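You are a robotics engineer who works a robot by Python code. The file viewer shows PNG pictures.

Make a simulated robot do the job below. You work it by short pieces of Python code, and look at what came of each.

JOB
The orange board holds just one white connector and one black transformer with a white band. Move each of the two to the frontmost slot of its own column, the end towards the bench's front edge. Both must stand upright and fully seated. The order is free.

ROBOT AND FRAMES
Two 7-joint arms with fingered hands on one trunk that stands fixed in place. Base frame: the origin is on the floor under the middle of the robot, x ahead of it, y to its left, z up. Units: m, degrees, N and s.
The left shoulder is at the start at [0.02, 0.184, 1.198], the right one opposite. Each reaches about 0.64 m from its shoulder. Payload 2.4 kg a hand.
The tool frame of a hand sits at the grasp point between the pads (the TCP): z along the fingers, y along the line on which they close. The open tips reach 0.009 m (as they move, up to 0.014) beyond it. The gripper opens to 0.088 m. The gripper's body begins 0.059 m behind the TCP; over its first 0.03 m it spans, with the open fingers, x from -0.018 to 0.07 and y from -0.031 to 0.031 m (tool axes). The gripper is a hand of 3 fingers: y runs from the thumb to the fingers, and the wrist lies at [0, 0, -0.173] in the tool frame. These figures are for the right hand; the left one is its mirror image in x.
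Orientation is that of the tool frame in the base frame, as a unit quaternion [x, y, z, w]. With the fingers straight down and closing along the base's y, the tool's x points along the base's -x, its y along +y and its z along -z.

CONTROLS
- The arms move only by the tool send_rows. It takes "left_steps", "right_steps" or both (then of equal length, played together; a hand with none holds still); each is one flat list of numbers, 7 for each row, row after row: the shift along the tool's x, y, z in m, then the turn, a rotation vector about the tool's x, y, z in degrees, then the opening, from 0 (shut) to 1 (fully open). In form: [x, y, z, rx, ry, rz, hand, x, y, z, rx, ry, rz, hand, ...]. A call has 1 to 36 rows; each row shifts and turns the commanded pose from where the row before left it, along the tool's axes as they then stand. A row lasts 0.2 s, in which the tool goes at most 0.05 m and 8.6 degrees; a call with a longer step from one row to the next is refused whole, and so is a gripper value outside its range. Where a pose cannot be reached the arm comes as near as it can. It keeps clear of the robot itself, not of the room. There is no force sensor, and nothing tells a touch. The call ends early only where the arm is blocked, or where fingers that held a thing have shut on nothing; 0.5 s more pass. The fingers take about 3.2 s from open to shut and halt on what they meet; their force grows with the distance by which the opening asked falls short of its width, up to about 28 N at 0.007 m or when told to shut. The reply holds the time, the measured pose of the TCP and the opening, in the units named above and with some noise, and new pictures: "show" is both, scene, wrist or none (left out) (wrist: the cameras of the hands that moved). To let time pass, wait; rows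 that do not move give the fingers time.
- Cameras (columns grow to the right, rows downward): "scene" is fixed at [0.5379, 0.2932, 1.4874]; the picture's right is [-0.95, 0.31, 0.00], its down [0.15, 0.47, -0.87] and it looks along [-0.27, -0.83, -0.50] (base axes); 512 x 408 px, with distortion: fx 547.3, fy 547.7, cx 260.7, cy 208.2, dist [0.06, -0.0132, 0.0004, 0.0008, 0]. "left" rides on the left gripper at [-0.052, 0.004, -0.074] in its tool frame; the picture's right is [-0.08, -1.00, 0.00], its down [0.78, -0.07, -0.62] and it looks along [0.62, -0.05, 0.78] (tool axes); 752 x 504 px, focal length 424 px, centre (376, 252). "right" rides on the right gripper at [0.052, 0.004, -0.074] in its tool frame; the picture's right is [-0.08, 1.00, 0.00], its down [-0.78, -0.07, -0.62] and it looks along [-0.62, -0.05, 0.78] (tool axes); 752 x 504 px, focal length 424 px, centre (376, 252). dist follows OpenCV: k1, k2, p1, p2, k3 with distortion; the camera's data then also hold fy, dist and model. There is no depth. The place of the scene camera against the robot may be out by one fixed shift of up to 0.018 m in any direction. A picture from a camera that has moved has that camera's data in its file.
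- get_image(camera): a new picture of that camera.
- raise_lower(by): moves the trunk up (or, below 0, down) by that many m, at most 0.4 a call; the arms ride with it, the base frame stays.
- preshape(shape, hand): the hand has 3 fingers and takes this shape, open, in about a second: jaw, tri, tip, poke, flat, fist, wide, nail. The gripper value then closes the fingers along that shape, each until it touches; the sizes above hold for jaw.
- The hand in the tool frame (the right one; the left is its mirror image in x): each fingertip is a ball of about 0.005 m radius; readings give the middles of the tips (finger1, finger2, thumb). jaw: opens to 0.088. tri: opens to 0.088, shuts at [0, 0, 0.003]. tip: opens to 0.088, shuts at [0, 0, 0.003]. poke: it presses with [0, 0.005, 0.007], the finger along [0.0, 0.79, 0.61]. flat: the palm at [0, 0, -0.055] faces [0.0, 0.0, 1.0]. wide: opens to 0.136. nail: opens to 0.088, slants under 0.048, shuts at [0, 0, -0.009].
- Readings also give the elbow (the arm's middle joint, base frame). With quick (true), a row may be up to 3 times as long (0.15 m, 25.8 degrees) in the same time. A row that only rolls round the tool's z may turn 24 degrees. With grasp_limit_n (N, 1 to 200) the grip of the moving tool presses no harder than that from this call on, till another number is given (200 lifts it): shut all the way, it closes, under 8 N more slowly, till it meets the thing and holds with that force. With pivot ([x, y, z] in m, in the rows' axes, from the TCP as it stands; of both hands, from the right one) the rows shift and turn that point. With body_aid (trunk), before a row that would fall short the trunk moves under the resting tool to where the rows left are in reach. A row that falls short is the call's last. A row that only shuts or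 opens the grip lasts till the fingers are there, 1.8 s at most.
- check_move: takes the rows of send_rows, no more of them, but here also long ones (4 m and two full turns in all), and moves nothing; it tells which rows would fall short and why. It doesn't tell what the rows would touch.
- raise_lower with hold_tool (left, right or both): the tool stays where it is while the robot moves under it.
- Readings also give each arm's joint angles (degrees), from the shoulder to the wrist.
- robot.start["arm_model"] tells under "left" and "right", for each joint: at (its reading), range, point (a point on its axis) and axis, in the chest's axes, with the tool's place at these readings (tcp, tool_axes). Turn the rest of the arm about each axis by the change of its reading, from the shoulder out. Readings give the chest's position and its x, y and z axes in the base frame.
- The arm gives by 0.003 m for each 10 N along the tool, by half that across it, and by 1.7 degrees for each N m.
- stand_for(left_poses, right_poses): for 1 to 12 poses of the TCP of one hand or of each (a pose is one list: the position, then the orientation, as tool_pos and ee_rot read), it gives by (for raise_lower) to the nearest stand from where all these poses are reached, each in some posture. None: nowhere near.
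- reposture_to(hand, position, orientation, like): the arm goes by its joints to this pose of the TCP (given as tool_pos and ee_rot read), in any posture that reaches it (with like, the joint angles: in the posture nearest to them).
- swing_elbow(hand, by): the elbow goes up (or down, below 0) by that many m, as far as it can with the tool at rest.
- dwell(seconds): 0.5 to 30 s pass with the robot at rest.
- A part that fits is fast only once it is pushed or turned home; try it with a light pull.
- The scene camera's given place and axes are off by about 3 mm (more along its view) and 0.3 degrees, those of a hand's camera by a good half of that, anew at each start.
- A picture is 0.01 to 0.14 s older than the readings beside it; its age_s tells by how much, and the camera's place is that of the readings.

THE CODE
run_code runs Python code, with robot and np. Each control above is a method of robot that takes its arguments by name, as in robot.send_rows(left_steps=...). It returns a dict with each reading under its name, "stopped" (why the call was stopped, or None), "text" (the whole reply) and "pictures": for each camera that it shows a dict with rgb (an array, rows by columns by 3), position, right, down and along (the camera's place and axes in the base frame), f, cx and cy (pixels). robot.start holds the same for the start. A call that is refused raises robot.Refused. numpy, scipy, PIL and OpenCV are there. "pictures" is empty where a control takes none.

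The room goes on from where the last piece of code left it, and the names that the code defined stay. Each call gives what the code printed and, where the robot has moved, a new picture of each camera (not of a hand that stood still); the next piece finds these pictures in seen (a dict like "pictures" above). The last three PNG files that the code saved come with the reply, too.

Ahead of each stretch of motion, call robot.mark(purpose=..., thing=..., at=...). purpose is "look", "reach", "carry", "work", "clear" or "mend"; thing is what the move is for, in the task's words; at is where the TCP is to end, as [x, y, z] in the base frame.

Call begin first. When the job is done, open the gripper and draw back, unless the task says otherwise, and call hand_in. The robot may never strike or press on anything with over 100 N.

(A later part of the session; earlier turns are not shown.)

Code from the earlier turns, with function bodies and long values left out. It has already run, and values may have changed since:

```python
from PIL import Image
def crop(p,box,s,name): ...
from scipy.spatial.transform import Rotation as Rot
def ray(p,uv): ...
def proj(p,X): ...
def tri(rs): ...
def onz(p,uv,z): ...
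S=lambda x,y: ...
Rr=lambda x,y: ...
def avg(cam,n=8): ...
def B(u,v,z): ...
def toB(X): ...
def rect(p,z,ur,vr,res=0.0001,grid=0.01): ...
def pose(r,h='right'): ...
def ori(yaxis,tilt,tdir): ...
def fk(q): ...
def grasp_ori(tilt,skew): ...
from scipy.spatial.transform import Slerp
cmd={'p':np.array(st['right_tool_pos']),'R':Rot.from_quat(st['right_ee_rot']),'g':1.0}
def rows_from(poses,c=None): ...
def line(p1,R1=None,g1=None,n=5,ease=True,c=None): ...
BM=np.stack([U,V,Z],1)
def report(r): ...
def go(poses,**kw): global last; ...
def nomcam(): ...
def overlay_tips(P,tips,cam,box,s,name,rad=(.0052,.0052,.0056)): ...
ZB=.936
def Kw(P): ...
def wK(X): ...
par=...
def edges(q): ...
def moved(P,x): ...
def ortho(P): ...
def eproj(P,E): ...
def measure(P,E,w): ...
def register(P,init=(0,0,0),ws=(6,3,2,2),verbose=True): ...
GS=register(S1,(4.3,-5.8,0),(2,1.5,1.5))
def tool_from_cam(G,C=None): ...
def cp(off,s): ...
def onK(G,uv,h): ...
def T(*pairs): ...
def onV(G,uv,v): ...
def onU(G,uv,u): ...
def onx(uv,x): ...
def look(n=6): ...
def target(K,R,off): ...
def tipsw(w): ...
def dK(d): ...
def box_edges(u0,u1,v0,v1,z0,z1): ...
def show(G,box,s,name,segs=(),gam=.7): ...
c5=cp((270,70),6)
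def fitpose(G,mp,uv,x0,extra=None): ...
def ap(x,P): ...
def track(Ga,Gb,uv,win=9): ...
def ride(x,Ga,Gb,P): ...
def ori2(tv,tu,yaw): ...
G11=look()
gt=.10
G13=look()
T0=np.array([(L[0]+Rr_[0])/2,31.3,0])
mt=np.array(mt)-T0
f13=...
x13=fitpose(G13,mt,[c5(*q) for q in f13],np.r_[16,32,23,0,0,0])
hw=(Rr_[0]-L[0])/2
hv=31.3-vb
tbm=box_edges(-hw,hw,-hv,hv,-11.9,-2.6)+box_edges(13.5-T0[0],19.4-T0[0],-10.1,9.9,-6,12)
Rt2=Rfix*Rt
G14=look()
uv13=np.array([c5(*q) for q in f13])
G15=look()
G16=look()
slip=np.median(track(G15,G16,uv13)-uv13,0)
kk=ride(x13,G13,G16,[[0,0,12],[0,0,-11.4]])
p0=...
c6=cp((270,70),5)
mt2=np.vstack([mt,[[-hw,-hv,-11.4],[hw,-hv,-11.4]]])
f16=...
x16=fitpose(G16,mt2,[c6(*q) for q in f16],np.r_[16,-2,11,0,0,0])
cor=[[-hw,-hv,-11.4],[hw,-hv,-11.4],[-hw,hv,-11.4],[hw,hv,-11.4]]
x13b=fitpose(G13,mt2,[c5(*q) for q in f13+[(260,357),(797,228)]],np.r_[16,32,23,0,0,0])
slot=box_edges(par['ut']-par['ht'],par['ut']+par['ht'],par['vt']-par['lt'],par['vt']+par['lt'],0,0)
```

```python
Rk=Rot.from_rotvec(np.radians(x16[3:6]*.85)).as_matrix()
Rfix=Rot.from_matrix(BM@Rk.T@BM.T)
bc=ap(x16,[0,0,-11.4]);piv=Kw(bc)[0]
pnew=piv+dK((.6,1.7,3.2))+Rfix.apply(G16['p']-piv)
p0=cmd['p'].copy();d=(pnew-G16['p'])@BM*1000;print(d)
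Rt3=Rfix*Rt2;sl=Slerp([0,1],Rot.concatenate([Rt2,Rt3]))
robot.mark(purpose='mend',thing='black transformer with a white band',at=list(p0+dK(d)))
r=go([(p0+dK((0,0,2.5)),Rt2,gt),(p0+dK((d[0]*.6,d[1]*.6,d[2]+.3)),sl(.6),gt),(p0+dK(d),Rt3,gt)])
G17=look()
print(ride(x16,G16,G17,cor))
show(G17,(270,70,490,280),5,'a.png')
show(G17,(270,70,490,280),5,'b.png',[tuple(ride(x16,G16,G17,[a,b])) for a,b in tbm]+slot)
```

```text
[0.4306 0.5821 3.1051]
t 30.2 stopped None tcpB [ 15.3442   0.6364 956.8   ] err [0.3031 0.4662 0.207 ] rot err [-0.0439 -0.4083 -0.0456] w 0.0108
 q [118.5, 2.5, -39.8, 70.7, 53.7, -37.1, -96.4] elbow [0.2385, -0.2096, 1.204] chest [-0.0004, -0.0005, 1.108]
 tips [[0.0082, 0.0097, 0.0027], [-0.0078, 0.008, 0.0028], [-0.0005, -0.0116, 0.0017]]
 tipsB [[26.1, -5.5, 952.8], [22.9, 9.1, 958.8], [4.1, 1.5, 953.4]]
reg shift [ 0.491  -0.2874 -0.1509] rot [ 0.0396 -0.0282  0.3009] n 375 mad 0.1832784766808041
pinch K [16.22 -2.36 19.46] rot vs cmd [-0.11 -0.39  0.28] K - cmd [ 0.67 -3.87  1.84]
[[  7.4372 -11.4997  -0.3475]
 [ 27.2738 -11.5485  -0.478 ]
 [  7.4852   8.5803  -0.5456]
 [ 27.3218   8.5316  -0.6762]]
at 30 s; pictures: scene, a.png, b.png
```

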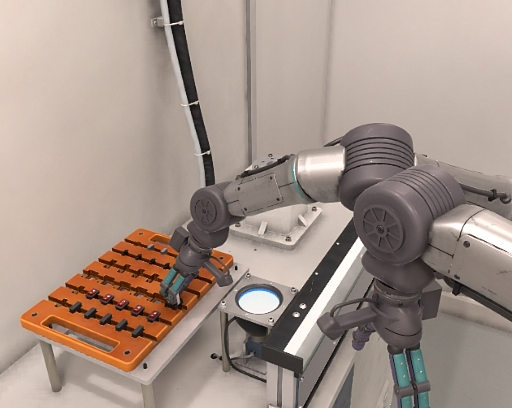

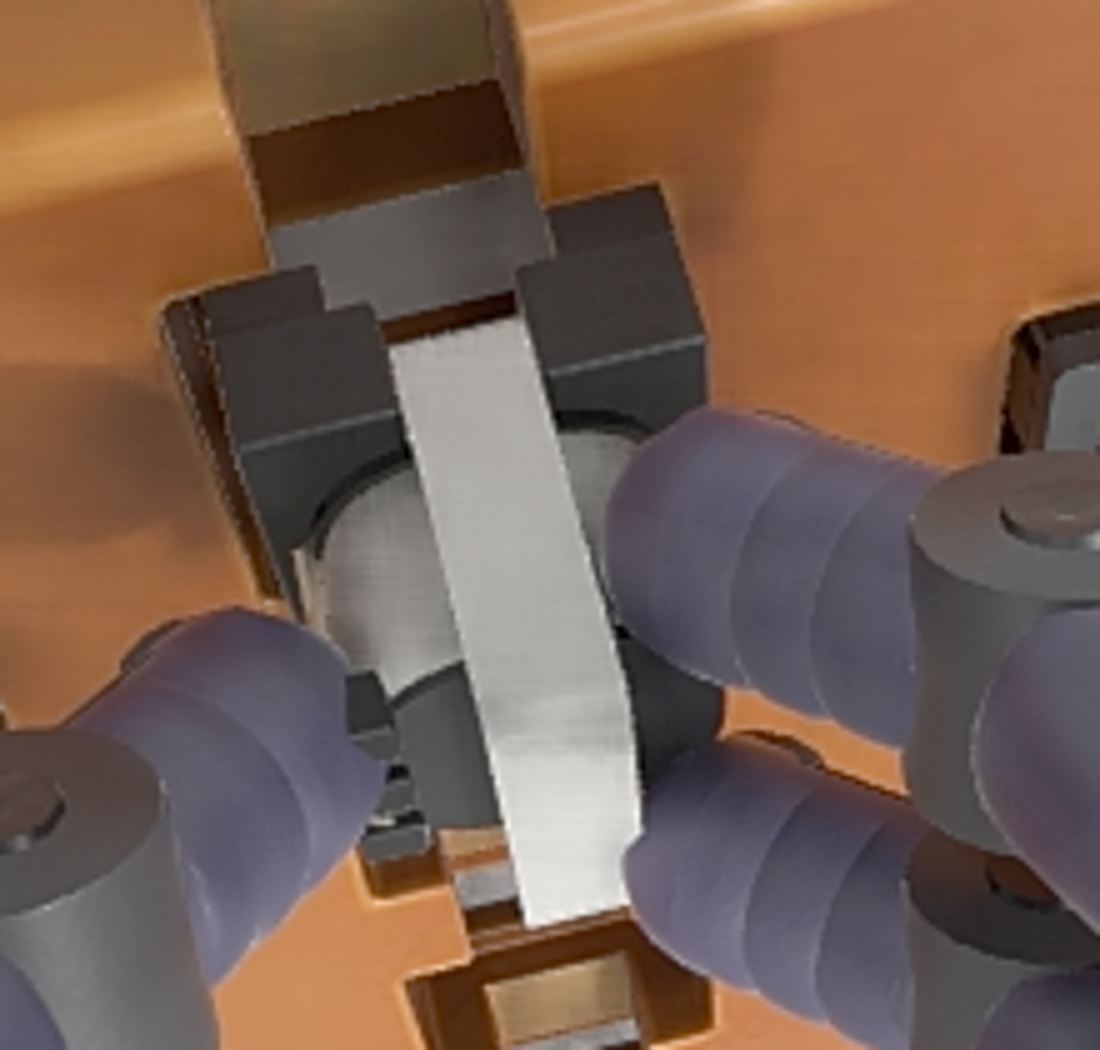

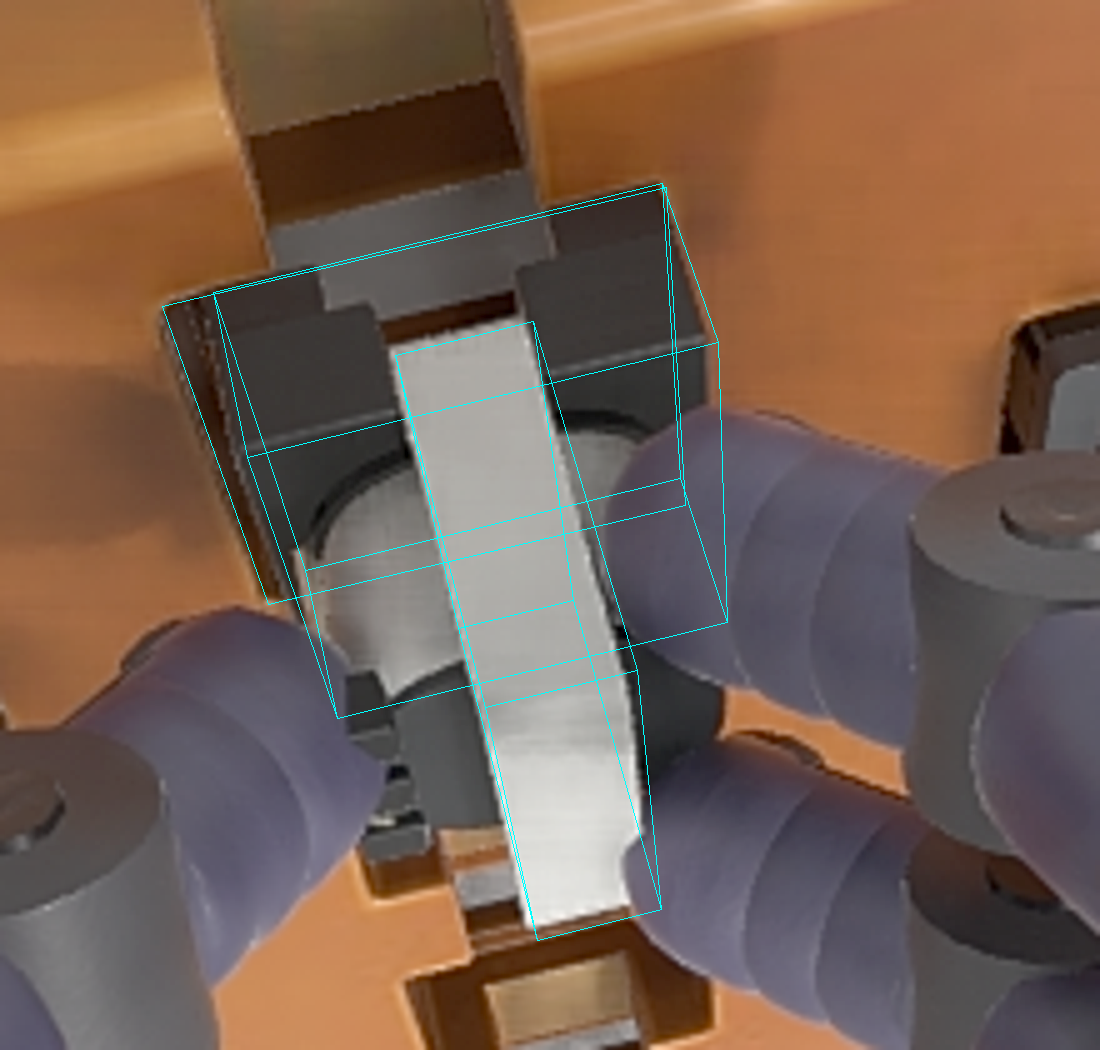

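```python
p0=cmd['p'].copy()
robot.mark(purpose='carry',thing='black transformer with a white band',at=list(p0+dK((-.3,.5,-12.5))))
r=go([(p0+dK(d),Rt3,gt) for d in ((-.3,.7,0),(-.3,.6,-1.2),(-.3,.5,-3))])
G18=look()
uv16=np.array([c6(*q) for q in f16])
print('slip px',np.median(track(G17,G18,uv16)-uv16,0));print(ride(x16,G16,G18,cor))
show(G18,(270,70,490,280),5,'b.png',[tuple(ride(x16,G16,G18,[a,b])) for a,b in tbm[12:]]+slot)
```

```text
t 31.3 stopped None tcpB [ 15.2028   1.2021 956.4   ] err [0.4617 0.5319 2.807 ] rot err [-0.1092 -0.2645 -0.0203] w 0.0111
 q [118.0, 2.7, -39.8, 70.0, 53.6, -37.2, -96.2] elbow [0.2414, -0.209, 1.2018] chest [-0.0004, -0.0007, 1.108]
 tips [[0.0082, 0.0097, 0.0027], [-0.0078, 0.008, 0.0028], [-0.0005, -0.0116, 0.0017]]
 tipsB [[26.0, -4.9, 952.5], [22.7, 9.7, 958.4], [4.0, 2.0, 953.0]]
reg shift [1.3346 0.0959 1.044 ] rot [-0.0131 -0.0493  0.246 ] n 368 mad 0.19242153267682194
pinch K [16.08 -0.87 18.52] rot vs cmd [-0.16 -0.41  0.24] K - cmd [ 0.83 -2.89  3.9 ]
slip px [0.8596 0.7458]
[[  7.2971 -10.0002  -1.2921]
 [ 27.1336 -10.0342  -1.4273]
 [  7.3303  10.0801  -1.4726]
 [ 27.1669  10.046   -1.6077]]
at 31 s; pictures: scene, b.png
```

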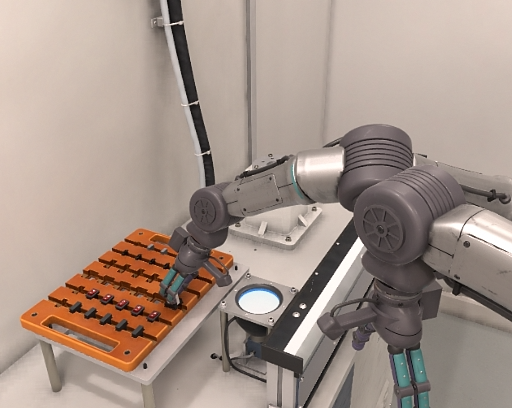

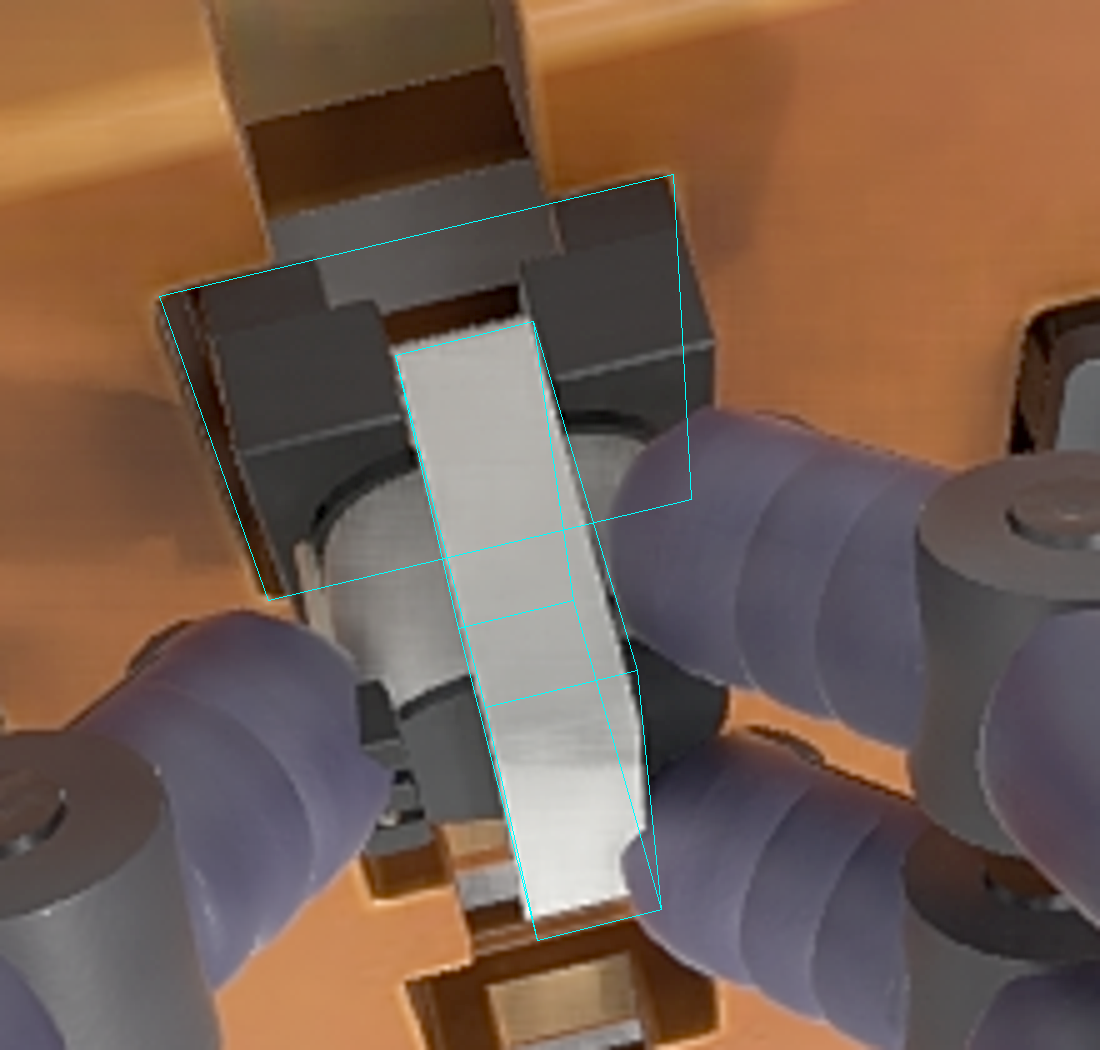

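```python
show(G18,(295,90,435,265),8,'a.png',gam=.55)
S18,_=avg('scene',10);GS18=moved(ortho(S18),GS['x']);show(GS18,(150,275,200,320),20,'b.png',gam=.7)
```

```text
at 31 s; pictures: a.png, b.png
```

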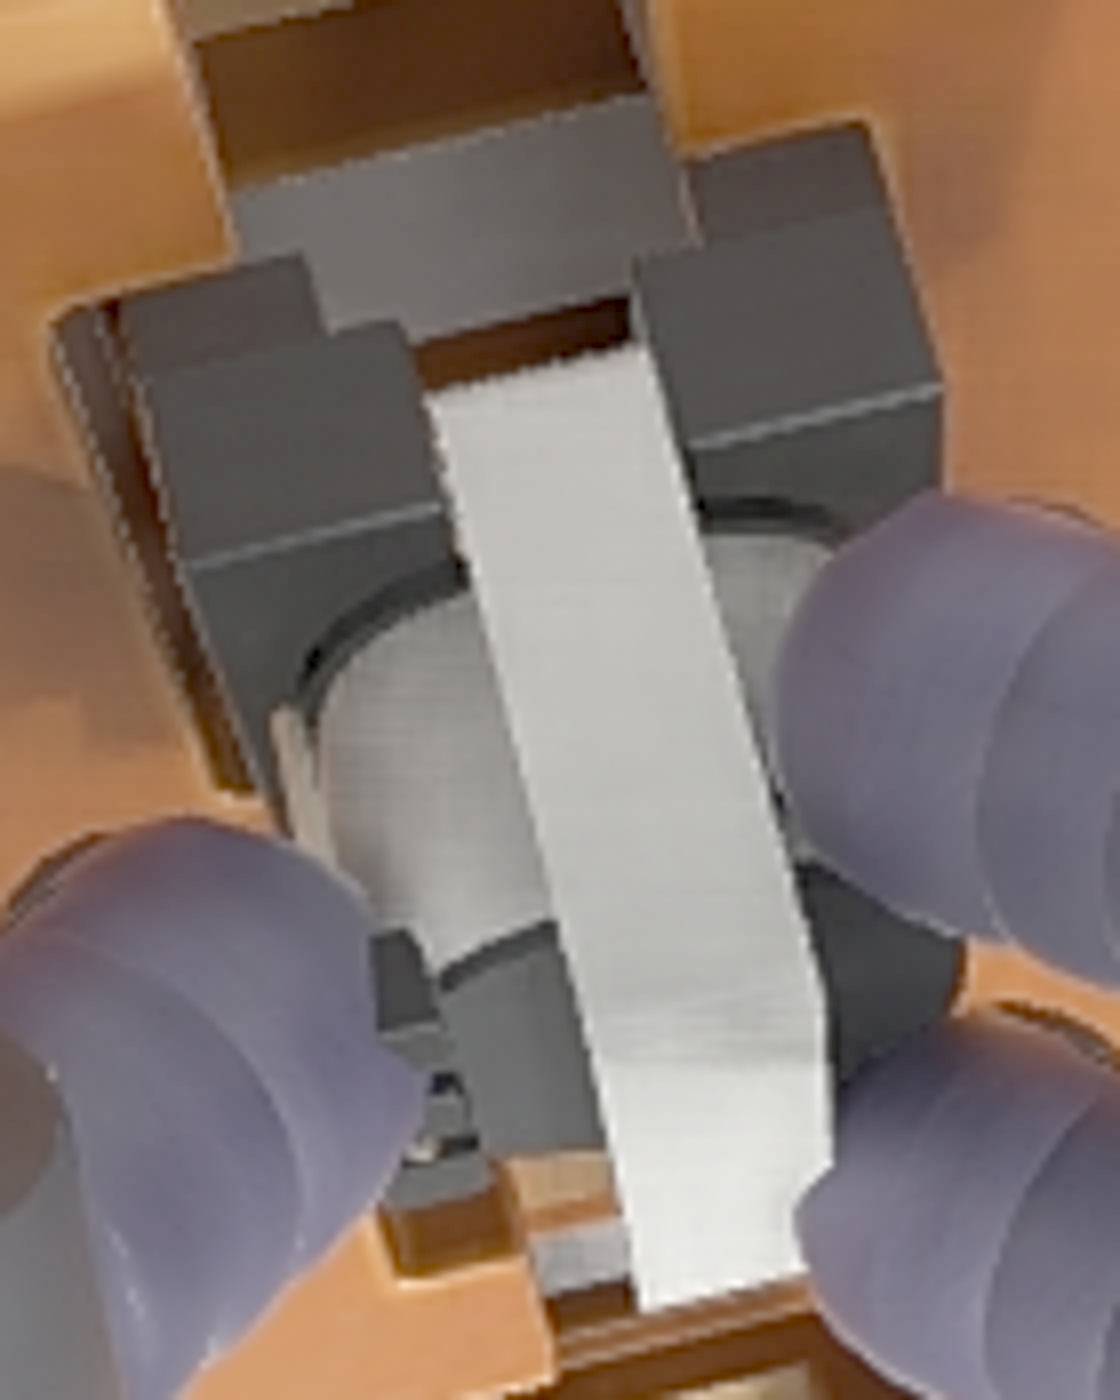

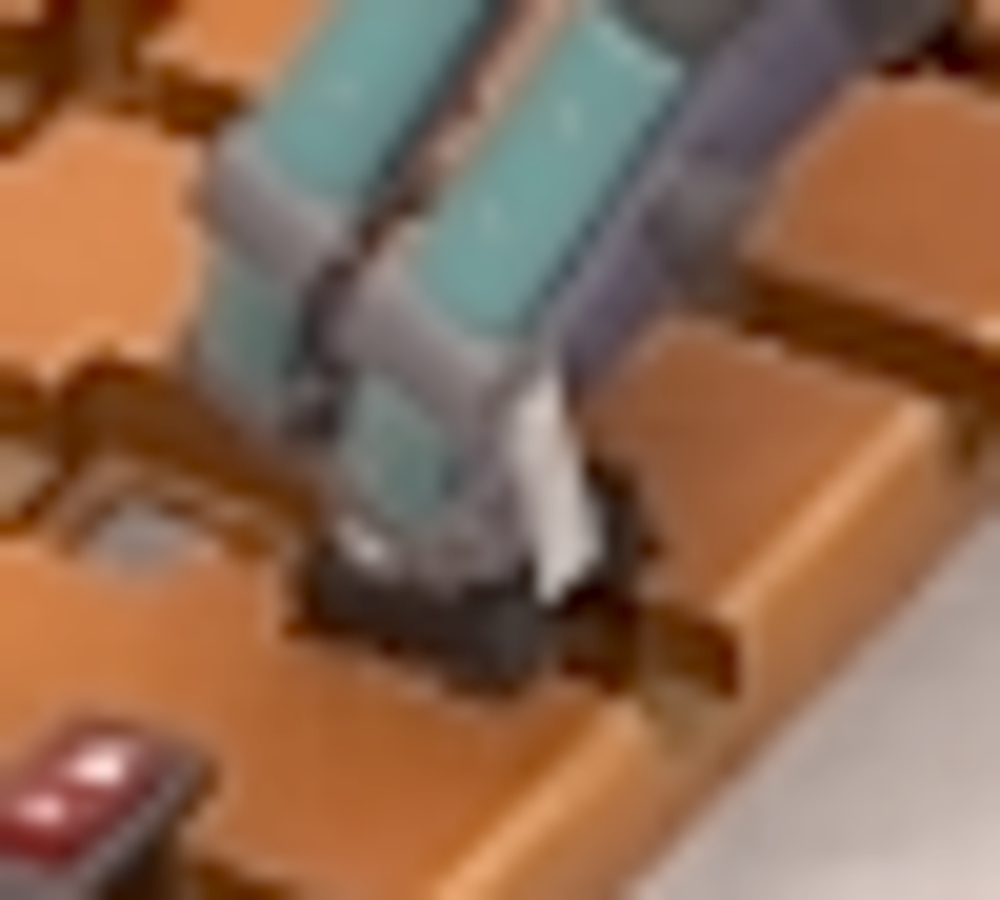

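```python
c8=cp((295,90),8)
f18=[(427,397),(643,342),(642,1314),(824,975),(582,1022),(385,1212),(490,1190),(440,1020),(412,930),(686,448),(448,506),(187,568),(942,384),(118,296),(866,120)]
x18=fitpose(G18,mt2,[c8(*q) for q in f18],np.r_[16,-2,11,0,0,0])
print(ap(x18,cor))
x18b=fitpose(G18,mt2[:-2],[c8(*q) for q in f18[:-2]],np.r_[16,-2,11,0,0,0])
print(ap(x18b,cor))
f17=[(390,348),(521,317),(528,927),(628,685),(480,712),(366,866),(429,852),(394,725),(376,671),(548,373),(401,411),(241,447),(704,336),(202,294),(657,183)]
x17=fitpose(G17,mt2,[c6(*q) for q in f17],np.r_[16,-2,11,0,0,0]);print(ap(x17,cor))
```

```text
pose [17.01 -1.46 10.39 -6.93  0.5   0.14] sd [0.05 0.22 0.17 0.32 0.23 0.3 ] rms 0.71
[[  7.0211 -12.8207   0.3761]
 [ 26.8574 -12.7822   0.1996]
 [  6.9609   7.1137  -2.0456]
 [ 26.7971   7.1523  -2.2221]]
pose [16.99 -1.82 10.58 -7.32  0.55  0.07] sd [0.06 0.28 0.21 0.4  0.34 0.31] rms 0.71
[[  6.9838 -13.2364   0.6495]
 [ 26.82   -13.2242   0.4564]
 [  6.9467   6.6812  -1.9078]
 [ 26.7828   6.6933  -2.1008]]
pose [17.05 -2.07 10.94 -2.21  0.42 -0.03] sd [0.04 0.22 0.2  0.37 0.2  0.24] rms 0.74
[[  7.0453 -12.5369   0.0127]
 [ 26.8818 -12.551   -0.1332]
 [  7.0539   7.5293  -0.7607]
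 [ 26.8904   7.5152  -0.9066]]
at 31 s; pictures: none, as the robot has not moved
```

```python
Rk=Rot.from_rotvec(np.radians(x18[3:6]*.92)).as_matrix()
Rfix=Rot.from_matrix(BM@Rk.T@BM.T)
piv=Kw(ap(x18,[0,0,-11.4]))[0]
pnew=Kw((16.25,-1.2,1.6))[0]+Rfix.apply(G18['p']-piv)-dK((0,-3.1,2.7))
p0=cmd['p'].copy();d=(pnew-p0)@BM*1000;print(d)
Rt4=Rfix*Rt3;sl=Slerp([0,1],Rot.concatenate([Rt3,Rt4]))
robot.mark(purpose='mend',thing='black transformer with a white band',at=list(pnew))
r=go([(p0+dK((0,0,4)),Rt3,gt),(p0+dK((d[0]*.3,d[1]*.3,d[2]+2.5)),sl(.3),gt),(p0+dK((d[0]*.7,d[1]*.7,d[2]+3.5)),sl(.7),gt),(p0+dK((d[0],d[1],d[2]+3)),Rt4,gt),(p0+dK((d[0],d[1],d[2]+1.3)),Rt4,gt),(p0+dK(d),Rt4,gt)])
G19=look()
print(ride(x18,G18,G19,cor))
show(G19,(295,90,435,265),8,'a.png',gam=.55)
show(G19,(270,70,490,280),5,'b.png',[tuple(ride(x18,G18,G19,[a,b])) for a,b in tbm]+slot)
```

```text
[-0.0104 -0.6416  3.6415]
t 32.8 stopped None tcpB [ 13.8593   0.8485 958.3   ] err [-0.8715  0.8199  1.0655] rot err [ 0.1591 -0.0788 -0.0952] w 0.0111
 q [122.1, 2.4, -35.1, 78.2, 57.2, -25.4, -103.7] elbow [0.2347, -0.2095, 1.2164] chest [-0.0003, -0.0007, 1.108]
 tips [[0.0082, 0.0097, 0.0027], [-0.0078, 0.008, 0.0028], [-0.0004, -0.0124, 0.0022]]
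 tipsB [[24.7, -4.8, 953.9], [21.4, 9.1, 961.3], [2.0, 2.2, 954.2]]
reg shift [ 0.4743 -1.2066  0.5075] rot [0.0761 0.0274 0.0488] n 314 mad 0.17649667565917262
pinch K [15.58 -2.07 21.47] rot vs cmd [ 0.18 -0.08  0.  ] K - cmd [ 0.3  -3.75  3.04]
[[  6.797  -12.0544   2.0407]
 [ 26.6337 -11.9839   2.1465]
 [  6.7272   8.0241   1.7261]
 [ 26.5639   8.0947   1.8319]]
at 33 s; pictures: scene, right, a.png, b.png
```

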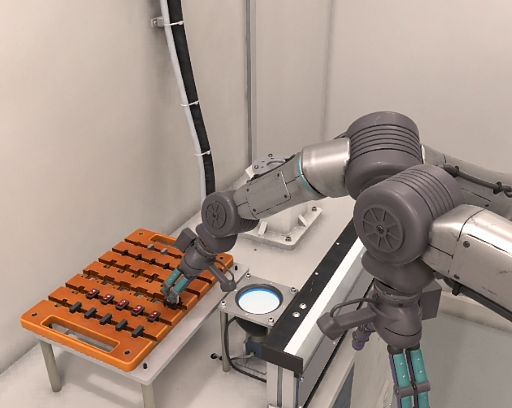

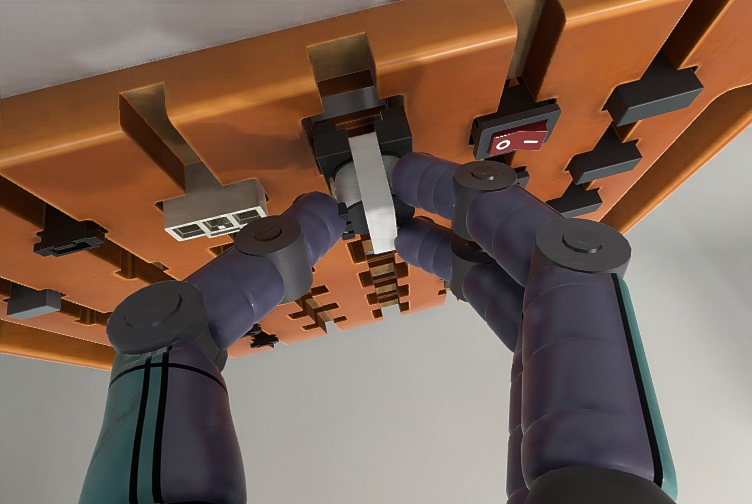

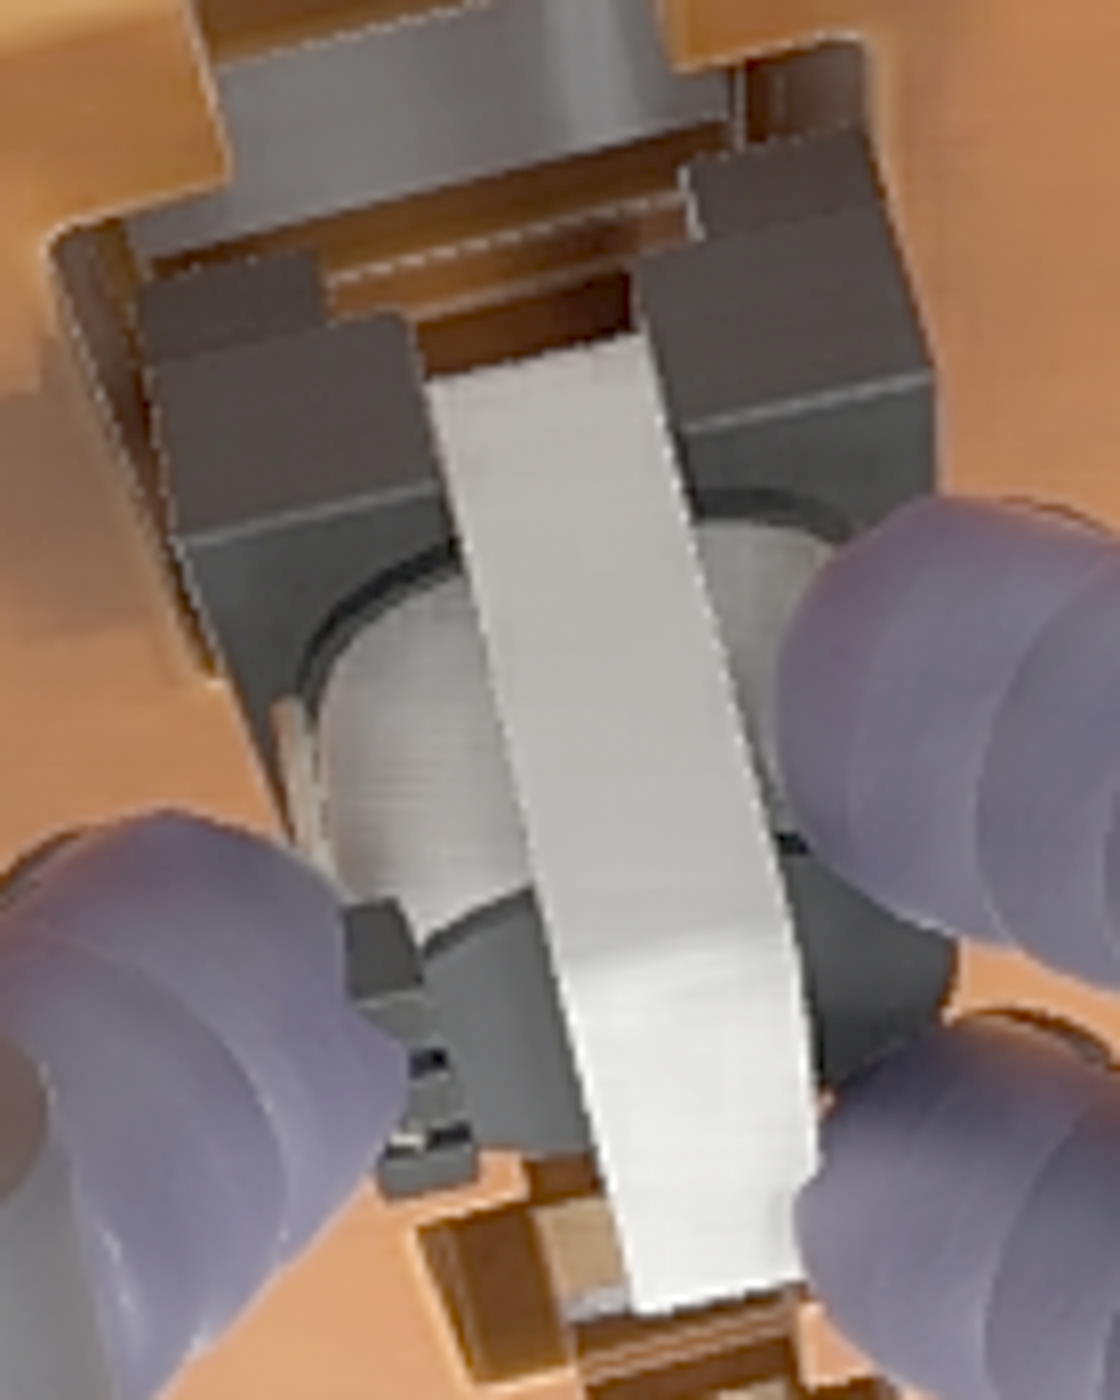

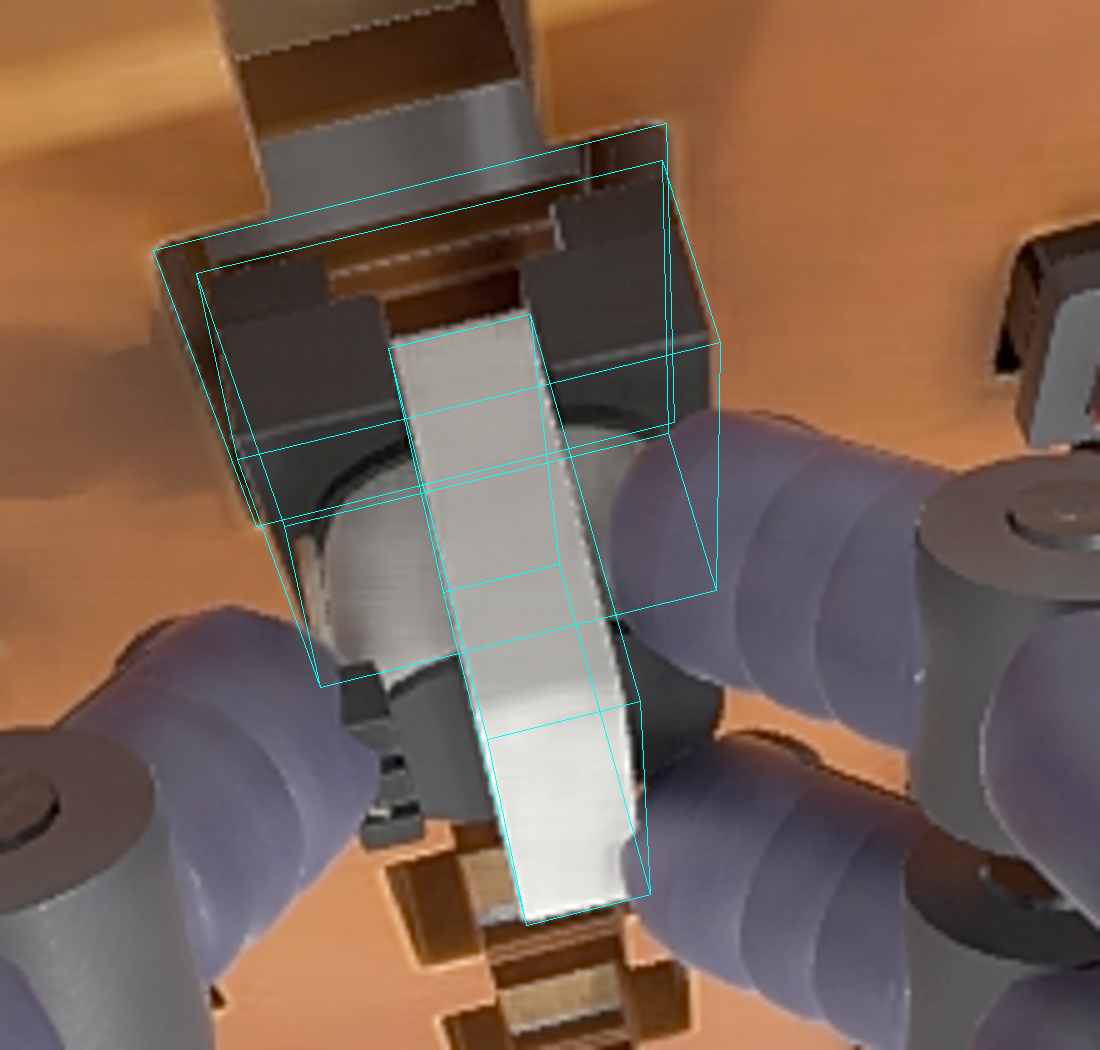

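```python
f19=[(426,384),(643,329),(637,1318),(796,915),(558,962),(385,1200),(478,1180),(425,983),(397,897),(682,430),(442,486),(180,545),(932,372),(136,288),(864,128)]
x19=fitpose(G19,mt2,[c8(*q) for q in f19],np.r_[16,-2,11,0,0,0])
print(ap(x19,cor));print(ap(x19,[0,0,12]))
S19,_=avg('scene',10);GS19=moved(ortho(S19),GS['x']);show(GS19,(150,275,200,320),20,'a.png',[(ap(x19,a),ap(x19,b)) for a,b in tbm],gam=.7)
tbm=box_edges(-hw,hw,-hv,hv,-11.4,-2.6)+box_edges(13.5-T0[0],19.4-T0[0],-10.1,9.9,-6,12)
show(G19,(295,90,435,265),7,'b.png',[(ap(x19,a),ap(x19,b)) for a,b in tbm],gam=.55)
```

```text
pose [16.67 -0.62 12.47  3.7  -1.66 -0.1 ] sd [0.04 0.21 0.13 0.3  0.2  0.26] rms 0.51
[[ 7.0772 -9.8763  0.164 ]
 [26.906  -9.9301  0.7358]
 [ 7.0943 10.1629  1.4604]
 [26.923  10.1091  2.0322]]
[16.323  -1.393  24.4395]
at 33 s; pictures: a.png, b.png
```

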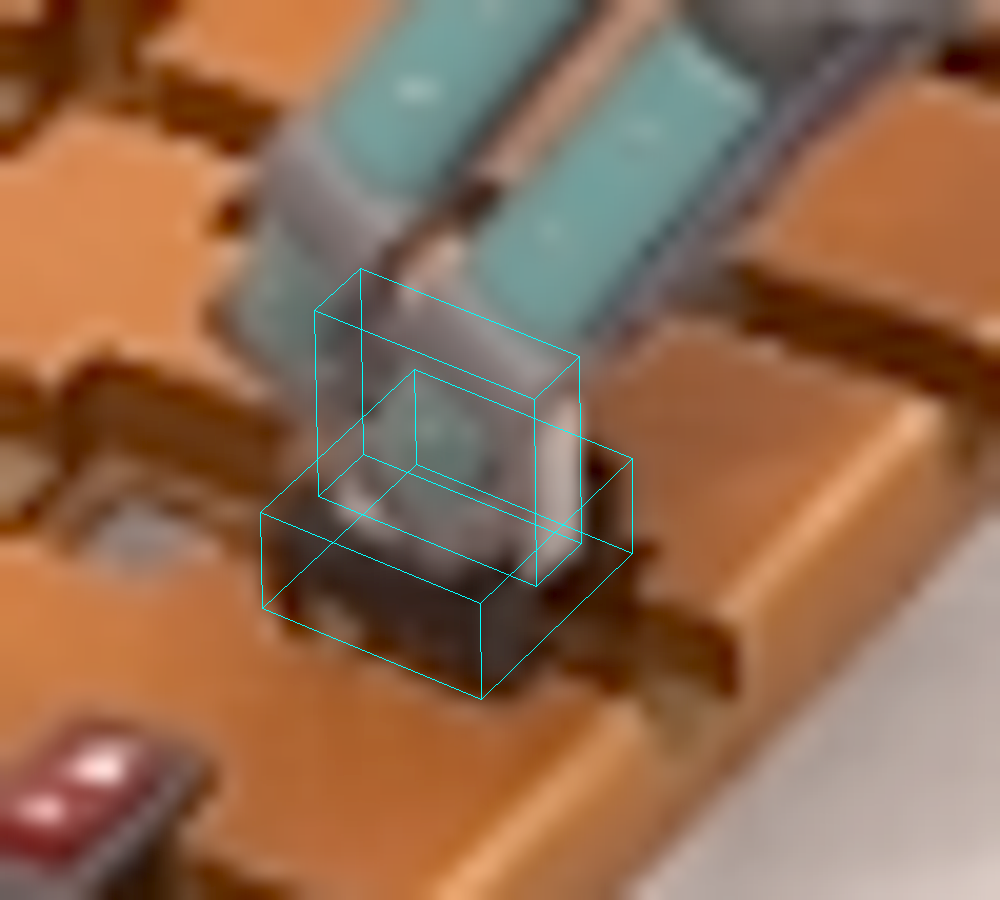

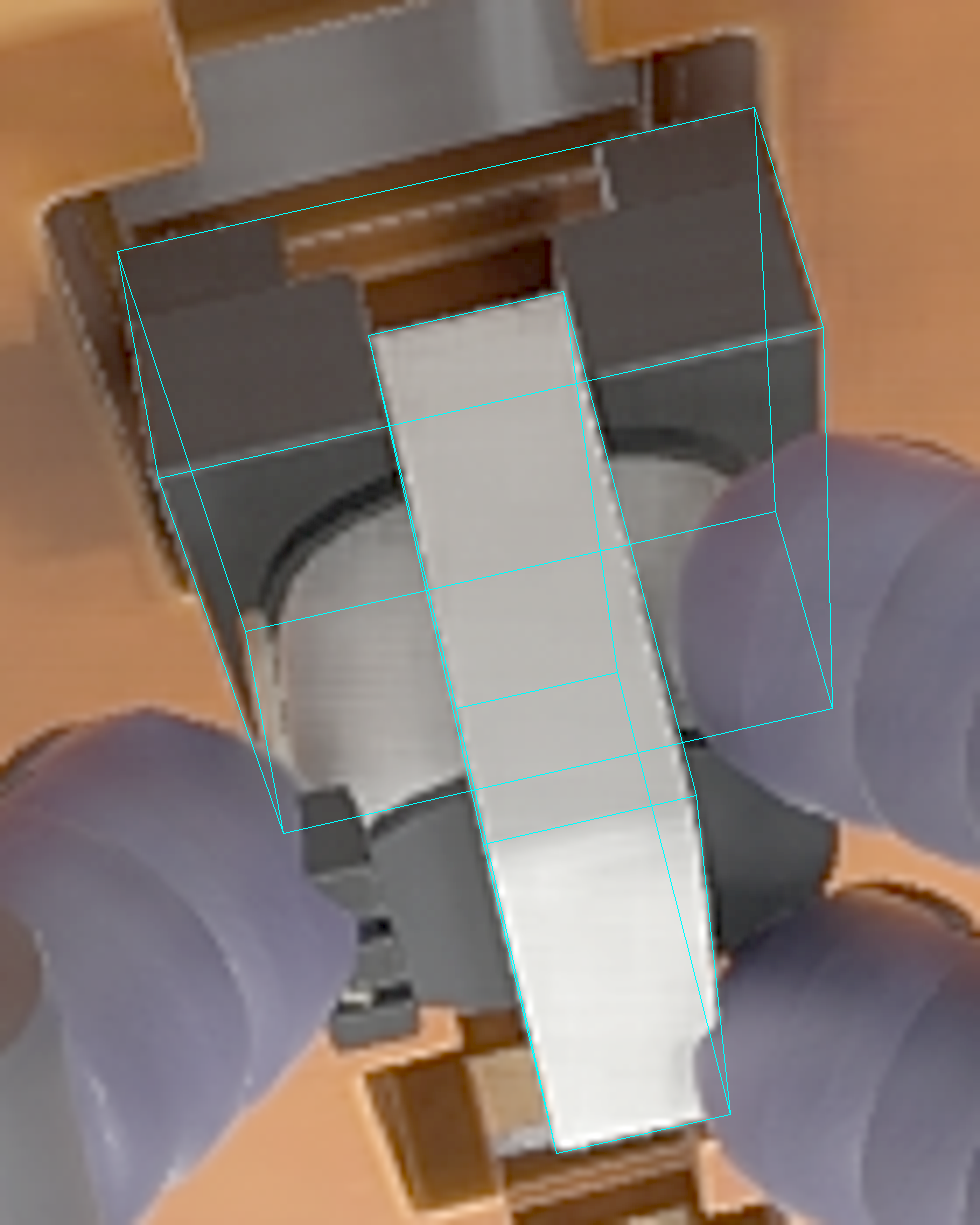

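```python
p0=cmd['p'].copy()
robot.mark(purpose='carry',thing='black transformer with a white band',at=list(p0+dK((-.3,-.3,-12.8))))
r=go([(p0+dK(d),Rt4,gt) for d in ((-.5,-.8,-.2),(-.7,-1.2,-.7))])
G20=look()
uv19=np.array([c8(*q) for q in f19])
print('slip px',np.median(track(G19,G20,uv19)-uv19,0));print(ride(x19,G19,G20,cor))
show(G20,(295,90,435,265),7,'b.png',[tuple(ride(x19,G19,G20,[a,b])) for a,b in tbm],gam=.55)
```

```text
t 33.7 stopped None tcpB [ 12.7279  -0.7071 957.7   ] err [-1.3028  0.4643  1.1655] rot err [ 0.1591 -0.0788 -0.0952] w 0.0106
 q [122.5, 2.8, -34.5, 79.0, 57.4, -24.6, -104.6] elbow [0.2318, -0.2137, 1.2182] chest [-0.0003, -0.0006, 1.108]
 tips [[0.0081, 0.0088, 0.0035], [-0.0078, 0.008, 0.0028], [0.0001, -0.0114, 0.0018]]
 tipsB [[22.8, -5.9, 952.4], [20.2, 7.5, 960.7], [1.8, 0.0, 953.9]]
reg shift [ 1.1079 -0.0877  2.2174] rot [-0.0582 -0.1595  0.0783] n 314 mad 0.20692825397432302
pinch K [13.94 -2.6  19.27] rot vs cmd [ 0.11 -0.23  0.07] K - cmd [-0.63 -3.09  1.54]
slip px [0.7877 0.5462]
[[  5.3821 -10.3718  -2.0217]
 [ 25.2121 -10.4503  -1.5001]
 [  5.4266   9.6658  -0.7004]
 [ 25.2567   9.5873  -0.1788]]
at 34 s; pictures: scene, b.png
```

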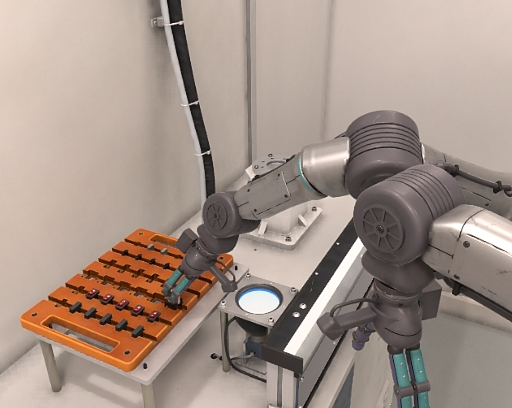

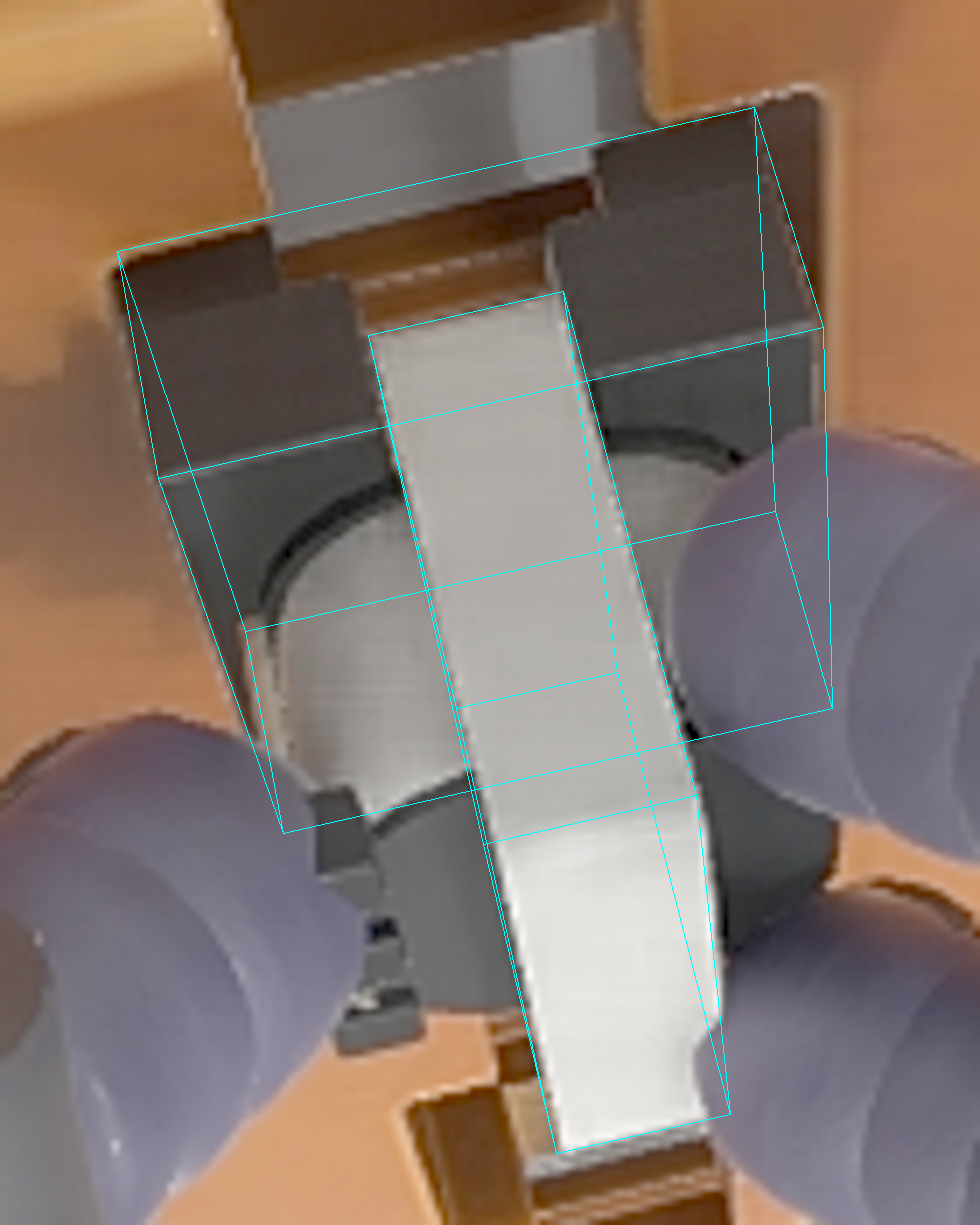

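```python
c7=cp((295,90),7)
f20=[(368,337),(561,292),(566,1153),(703,803),(496,845),(341,1056),(426,1040),(381,862),(354,786),(592,380),(385,425),(158,476),(815,331)]
x20=fitpose(G20,mt2[:-2],[c7(*q) for q in f20],np.r_[16,-2,11,0,0,0]);print(ap(x20,cor))
p0=cmd['p'].copy()
r=go([(p0+dK(d),Rt4,gt) for d in ((.5,-.8,0),(.6,-.9,-1.3),(.6,-.9,-3))])
G21=look()
uv20=np.array([c7(*q) for q in f20])
print('slip px',np.median(track(G20,G21,uv20)-uv20,0));print(ride(x20,G20,G21,cor))
show(G21,(295,90,435,265),7,'b.png',[tuple(ride(x20,G20,G21,[a,b])) for a,b in tbm],gam=.55)
```

```text
pose [15.   -1.39 10.43  3.45 -0.47 -0.25] sd [0.04 0.29 0.16 0.38 0.26 0.26] rms 0.55
[[  5.1348 -10.6766  -1.6359]
 [ 24.971  -10.7686  -1.4765]
 [  5.2181   9.3679  -0.4266]
 [ 25.0543   9.2758  -0.2672]]
t 34.7 stopped None tcpB [ 13.2936  -3.3941 953.5   ] err [-1.3372 -1.3227 -0.0345] rot err [ 0.1591 -0.0788 -0.0952] w 0.0111
 q [122.4, 2.7, -34.1, 79.4, 57.5, -24.0, -104.8] elbow [0.2339, -0.2072, 1.217] chest [-0.0003, -0.0007, 1.108]
 tips [[0.0077, 0.0093, 0.0029], [-0.0078, 0.008, 0.0028], [-0.0007, -0.0125, 0.0025]]
 tipsB [[23.7, -8.5, 949.1], [20.8, 4.8, 956.5], [1.4, -1.6, 949.3]]
reg shift [ 2.3056 -1.3338  0.7941] rot [ 0.0038 -0.0969  0.2121] n 334 mad 0.21212644324207666
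pinch K [14.85 -4.34 16.85] rot vs cmd [ 0.1 -0.2  0.1] K - cmd [-0.32 -3.93  2.12]
slip px [-1.4909  0.1153]
[[  6.0455 -12.4119  -4.0584]
 [ 25.8816 -12.5152  -3.8907]
 [  6.1397   7.6325  -2.8482]
 [ 25.9758   7.5292  -2.6805]]
at 35 s; pictures: scene, b.png
```

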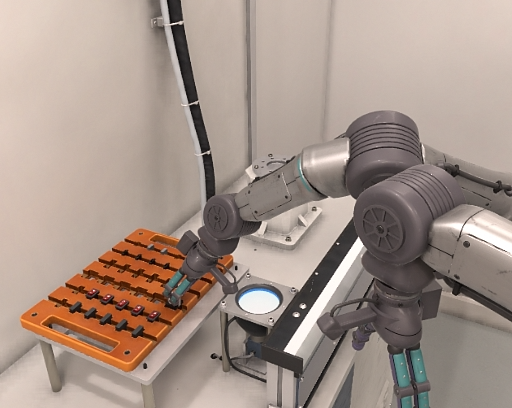

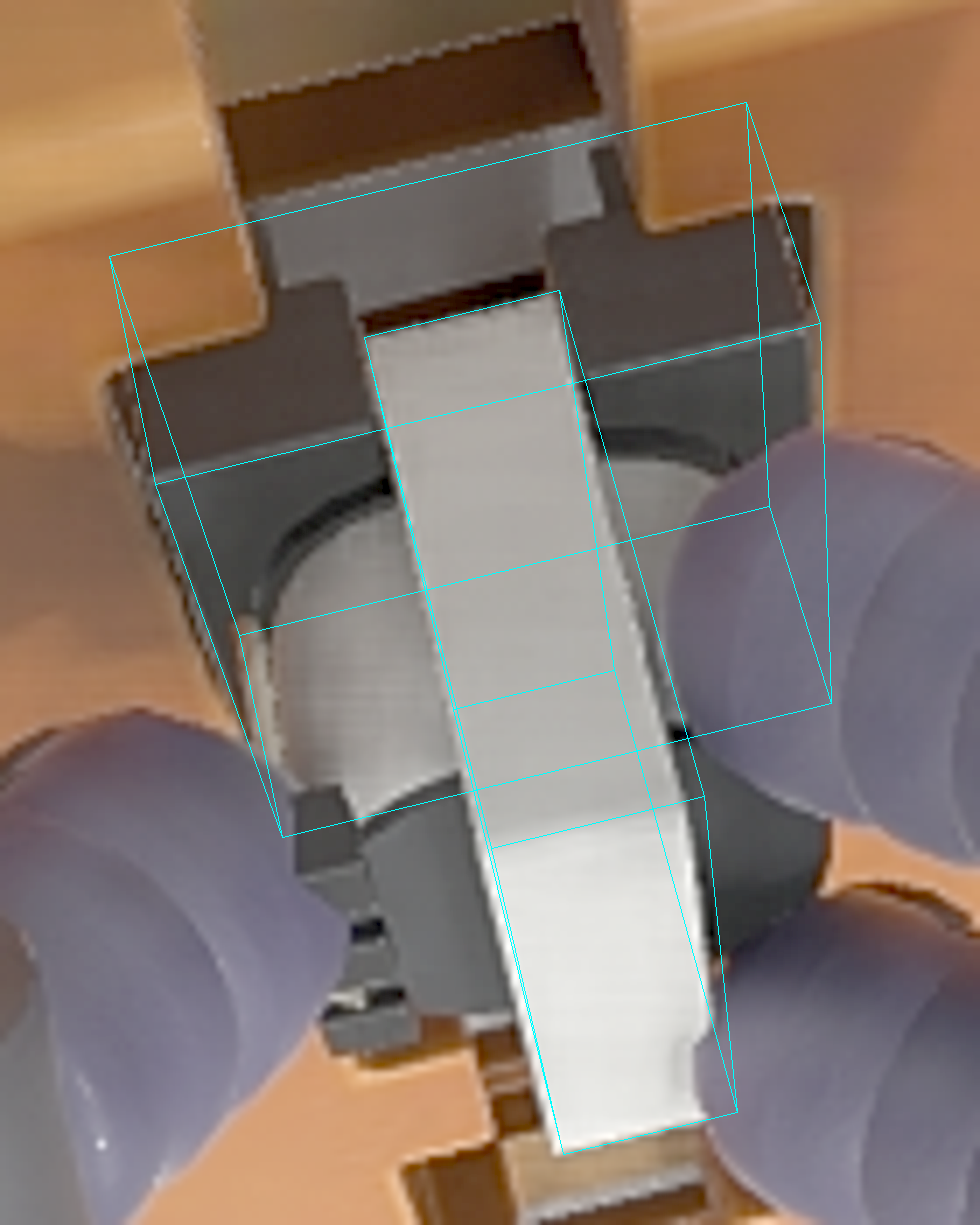

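```python
Rk=Rot.from_rotvec(np.radians([3.3,-.8,0])).as_matrix()
Rfix=Rot.from_matrix(BM@Rk.T@BM.T)
piv=Kw(ride(x20,G20,G21,[0,0,-11.4]))[0]
pnew=Kw((16.2,-1.7,-11.8))[0]+Rfix.apply(G21['p']-piv)
p0=cmd['p'].copy();d=(pnew-G21['p'])@BM*1000;print(d)
Rt5=Rfix*Rt4;sl=Slerp([0,1],Rot.concatenate([Rt4,Rt5]))
r=go([(p0+dK((d[0]*a,d[1]*a,d[2]*b)),sl(a),gt) for a,b in ((.45,.15),(.85,.38),(1,.62),(1,.84),(1,1))])
G22=look()
print('slip px',np.median(track(G20,G22,uv20)-uv20,0));print(ride(x20,G20,G22,cor+[[0,0,12]]))
print(wK(G22['p']+G22['R'].apply(r['right_fingertips'])))
tb1=box_edges(13.25,19.15,21.2-32.8,41.2-32.8,-6,12)
show(G22,(270,70,490,280),5,'b.png',tb1)
```

```text
[ 0.5122  2.0733 -8.2424]
t 35.9 stopped None tcpB [ 14.6371   0.2121 946.6   ] err [-0.5059  0.2102  1.3079] rot err [-0.4277 -0.1783 -0.1215] w 0.0112
 q [118.8, 2.7, -36.6, 74.2, 55.4, -29.5, -100.1] elbow [0.2406, -0.211, 1.2] chest [-0.0006, -0.0006, 1.108]
 tips [[0.0077, 0.0093, 0.0029], [-0.0078, 0.008, 0.0028], [0.0005, -0.0116, 0.0016]]
 tipsB [[25.0, -5.1, 942.2], [22.2, 8.6, 949.1], [3.5, 0.3, 942.9]]
reg shift [0.2169 0.0466 1.9006] rot [ 0.1229 -0.0528  0.1118] n 342 mad 0.18778622514674098
pinch K [16.12 -1.52  9.62] rot vs cmd [-0.31 -0.13 -0.04] K - cmd [ 0.48 -3.03  3.22]
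slip px [0.6125 2.3218]
[[  7.0766 -10.6483 -10.7448]
 [ 26.9135 -10.6969 -10.8261]
 [  7.1266   9.4318 -10.5455]
 [ 26.9635   9.3832 -10.6267]
 [ 17.1153  -0.8651  12.7129]]
[[25.9407 -8.4023  8.1666]
 [23.1775  5.3026 14.985 ]
 [ 4.4978 -2.9144  8.8174]]
at 36 s; pictures: scene, right, b.png
```

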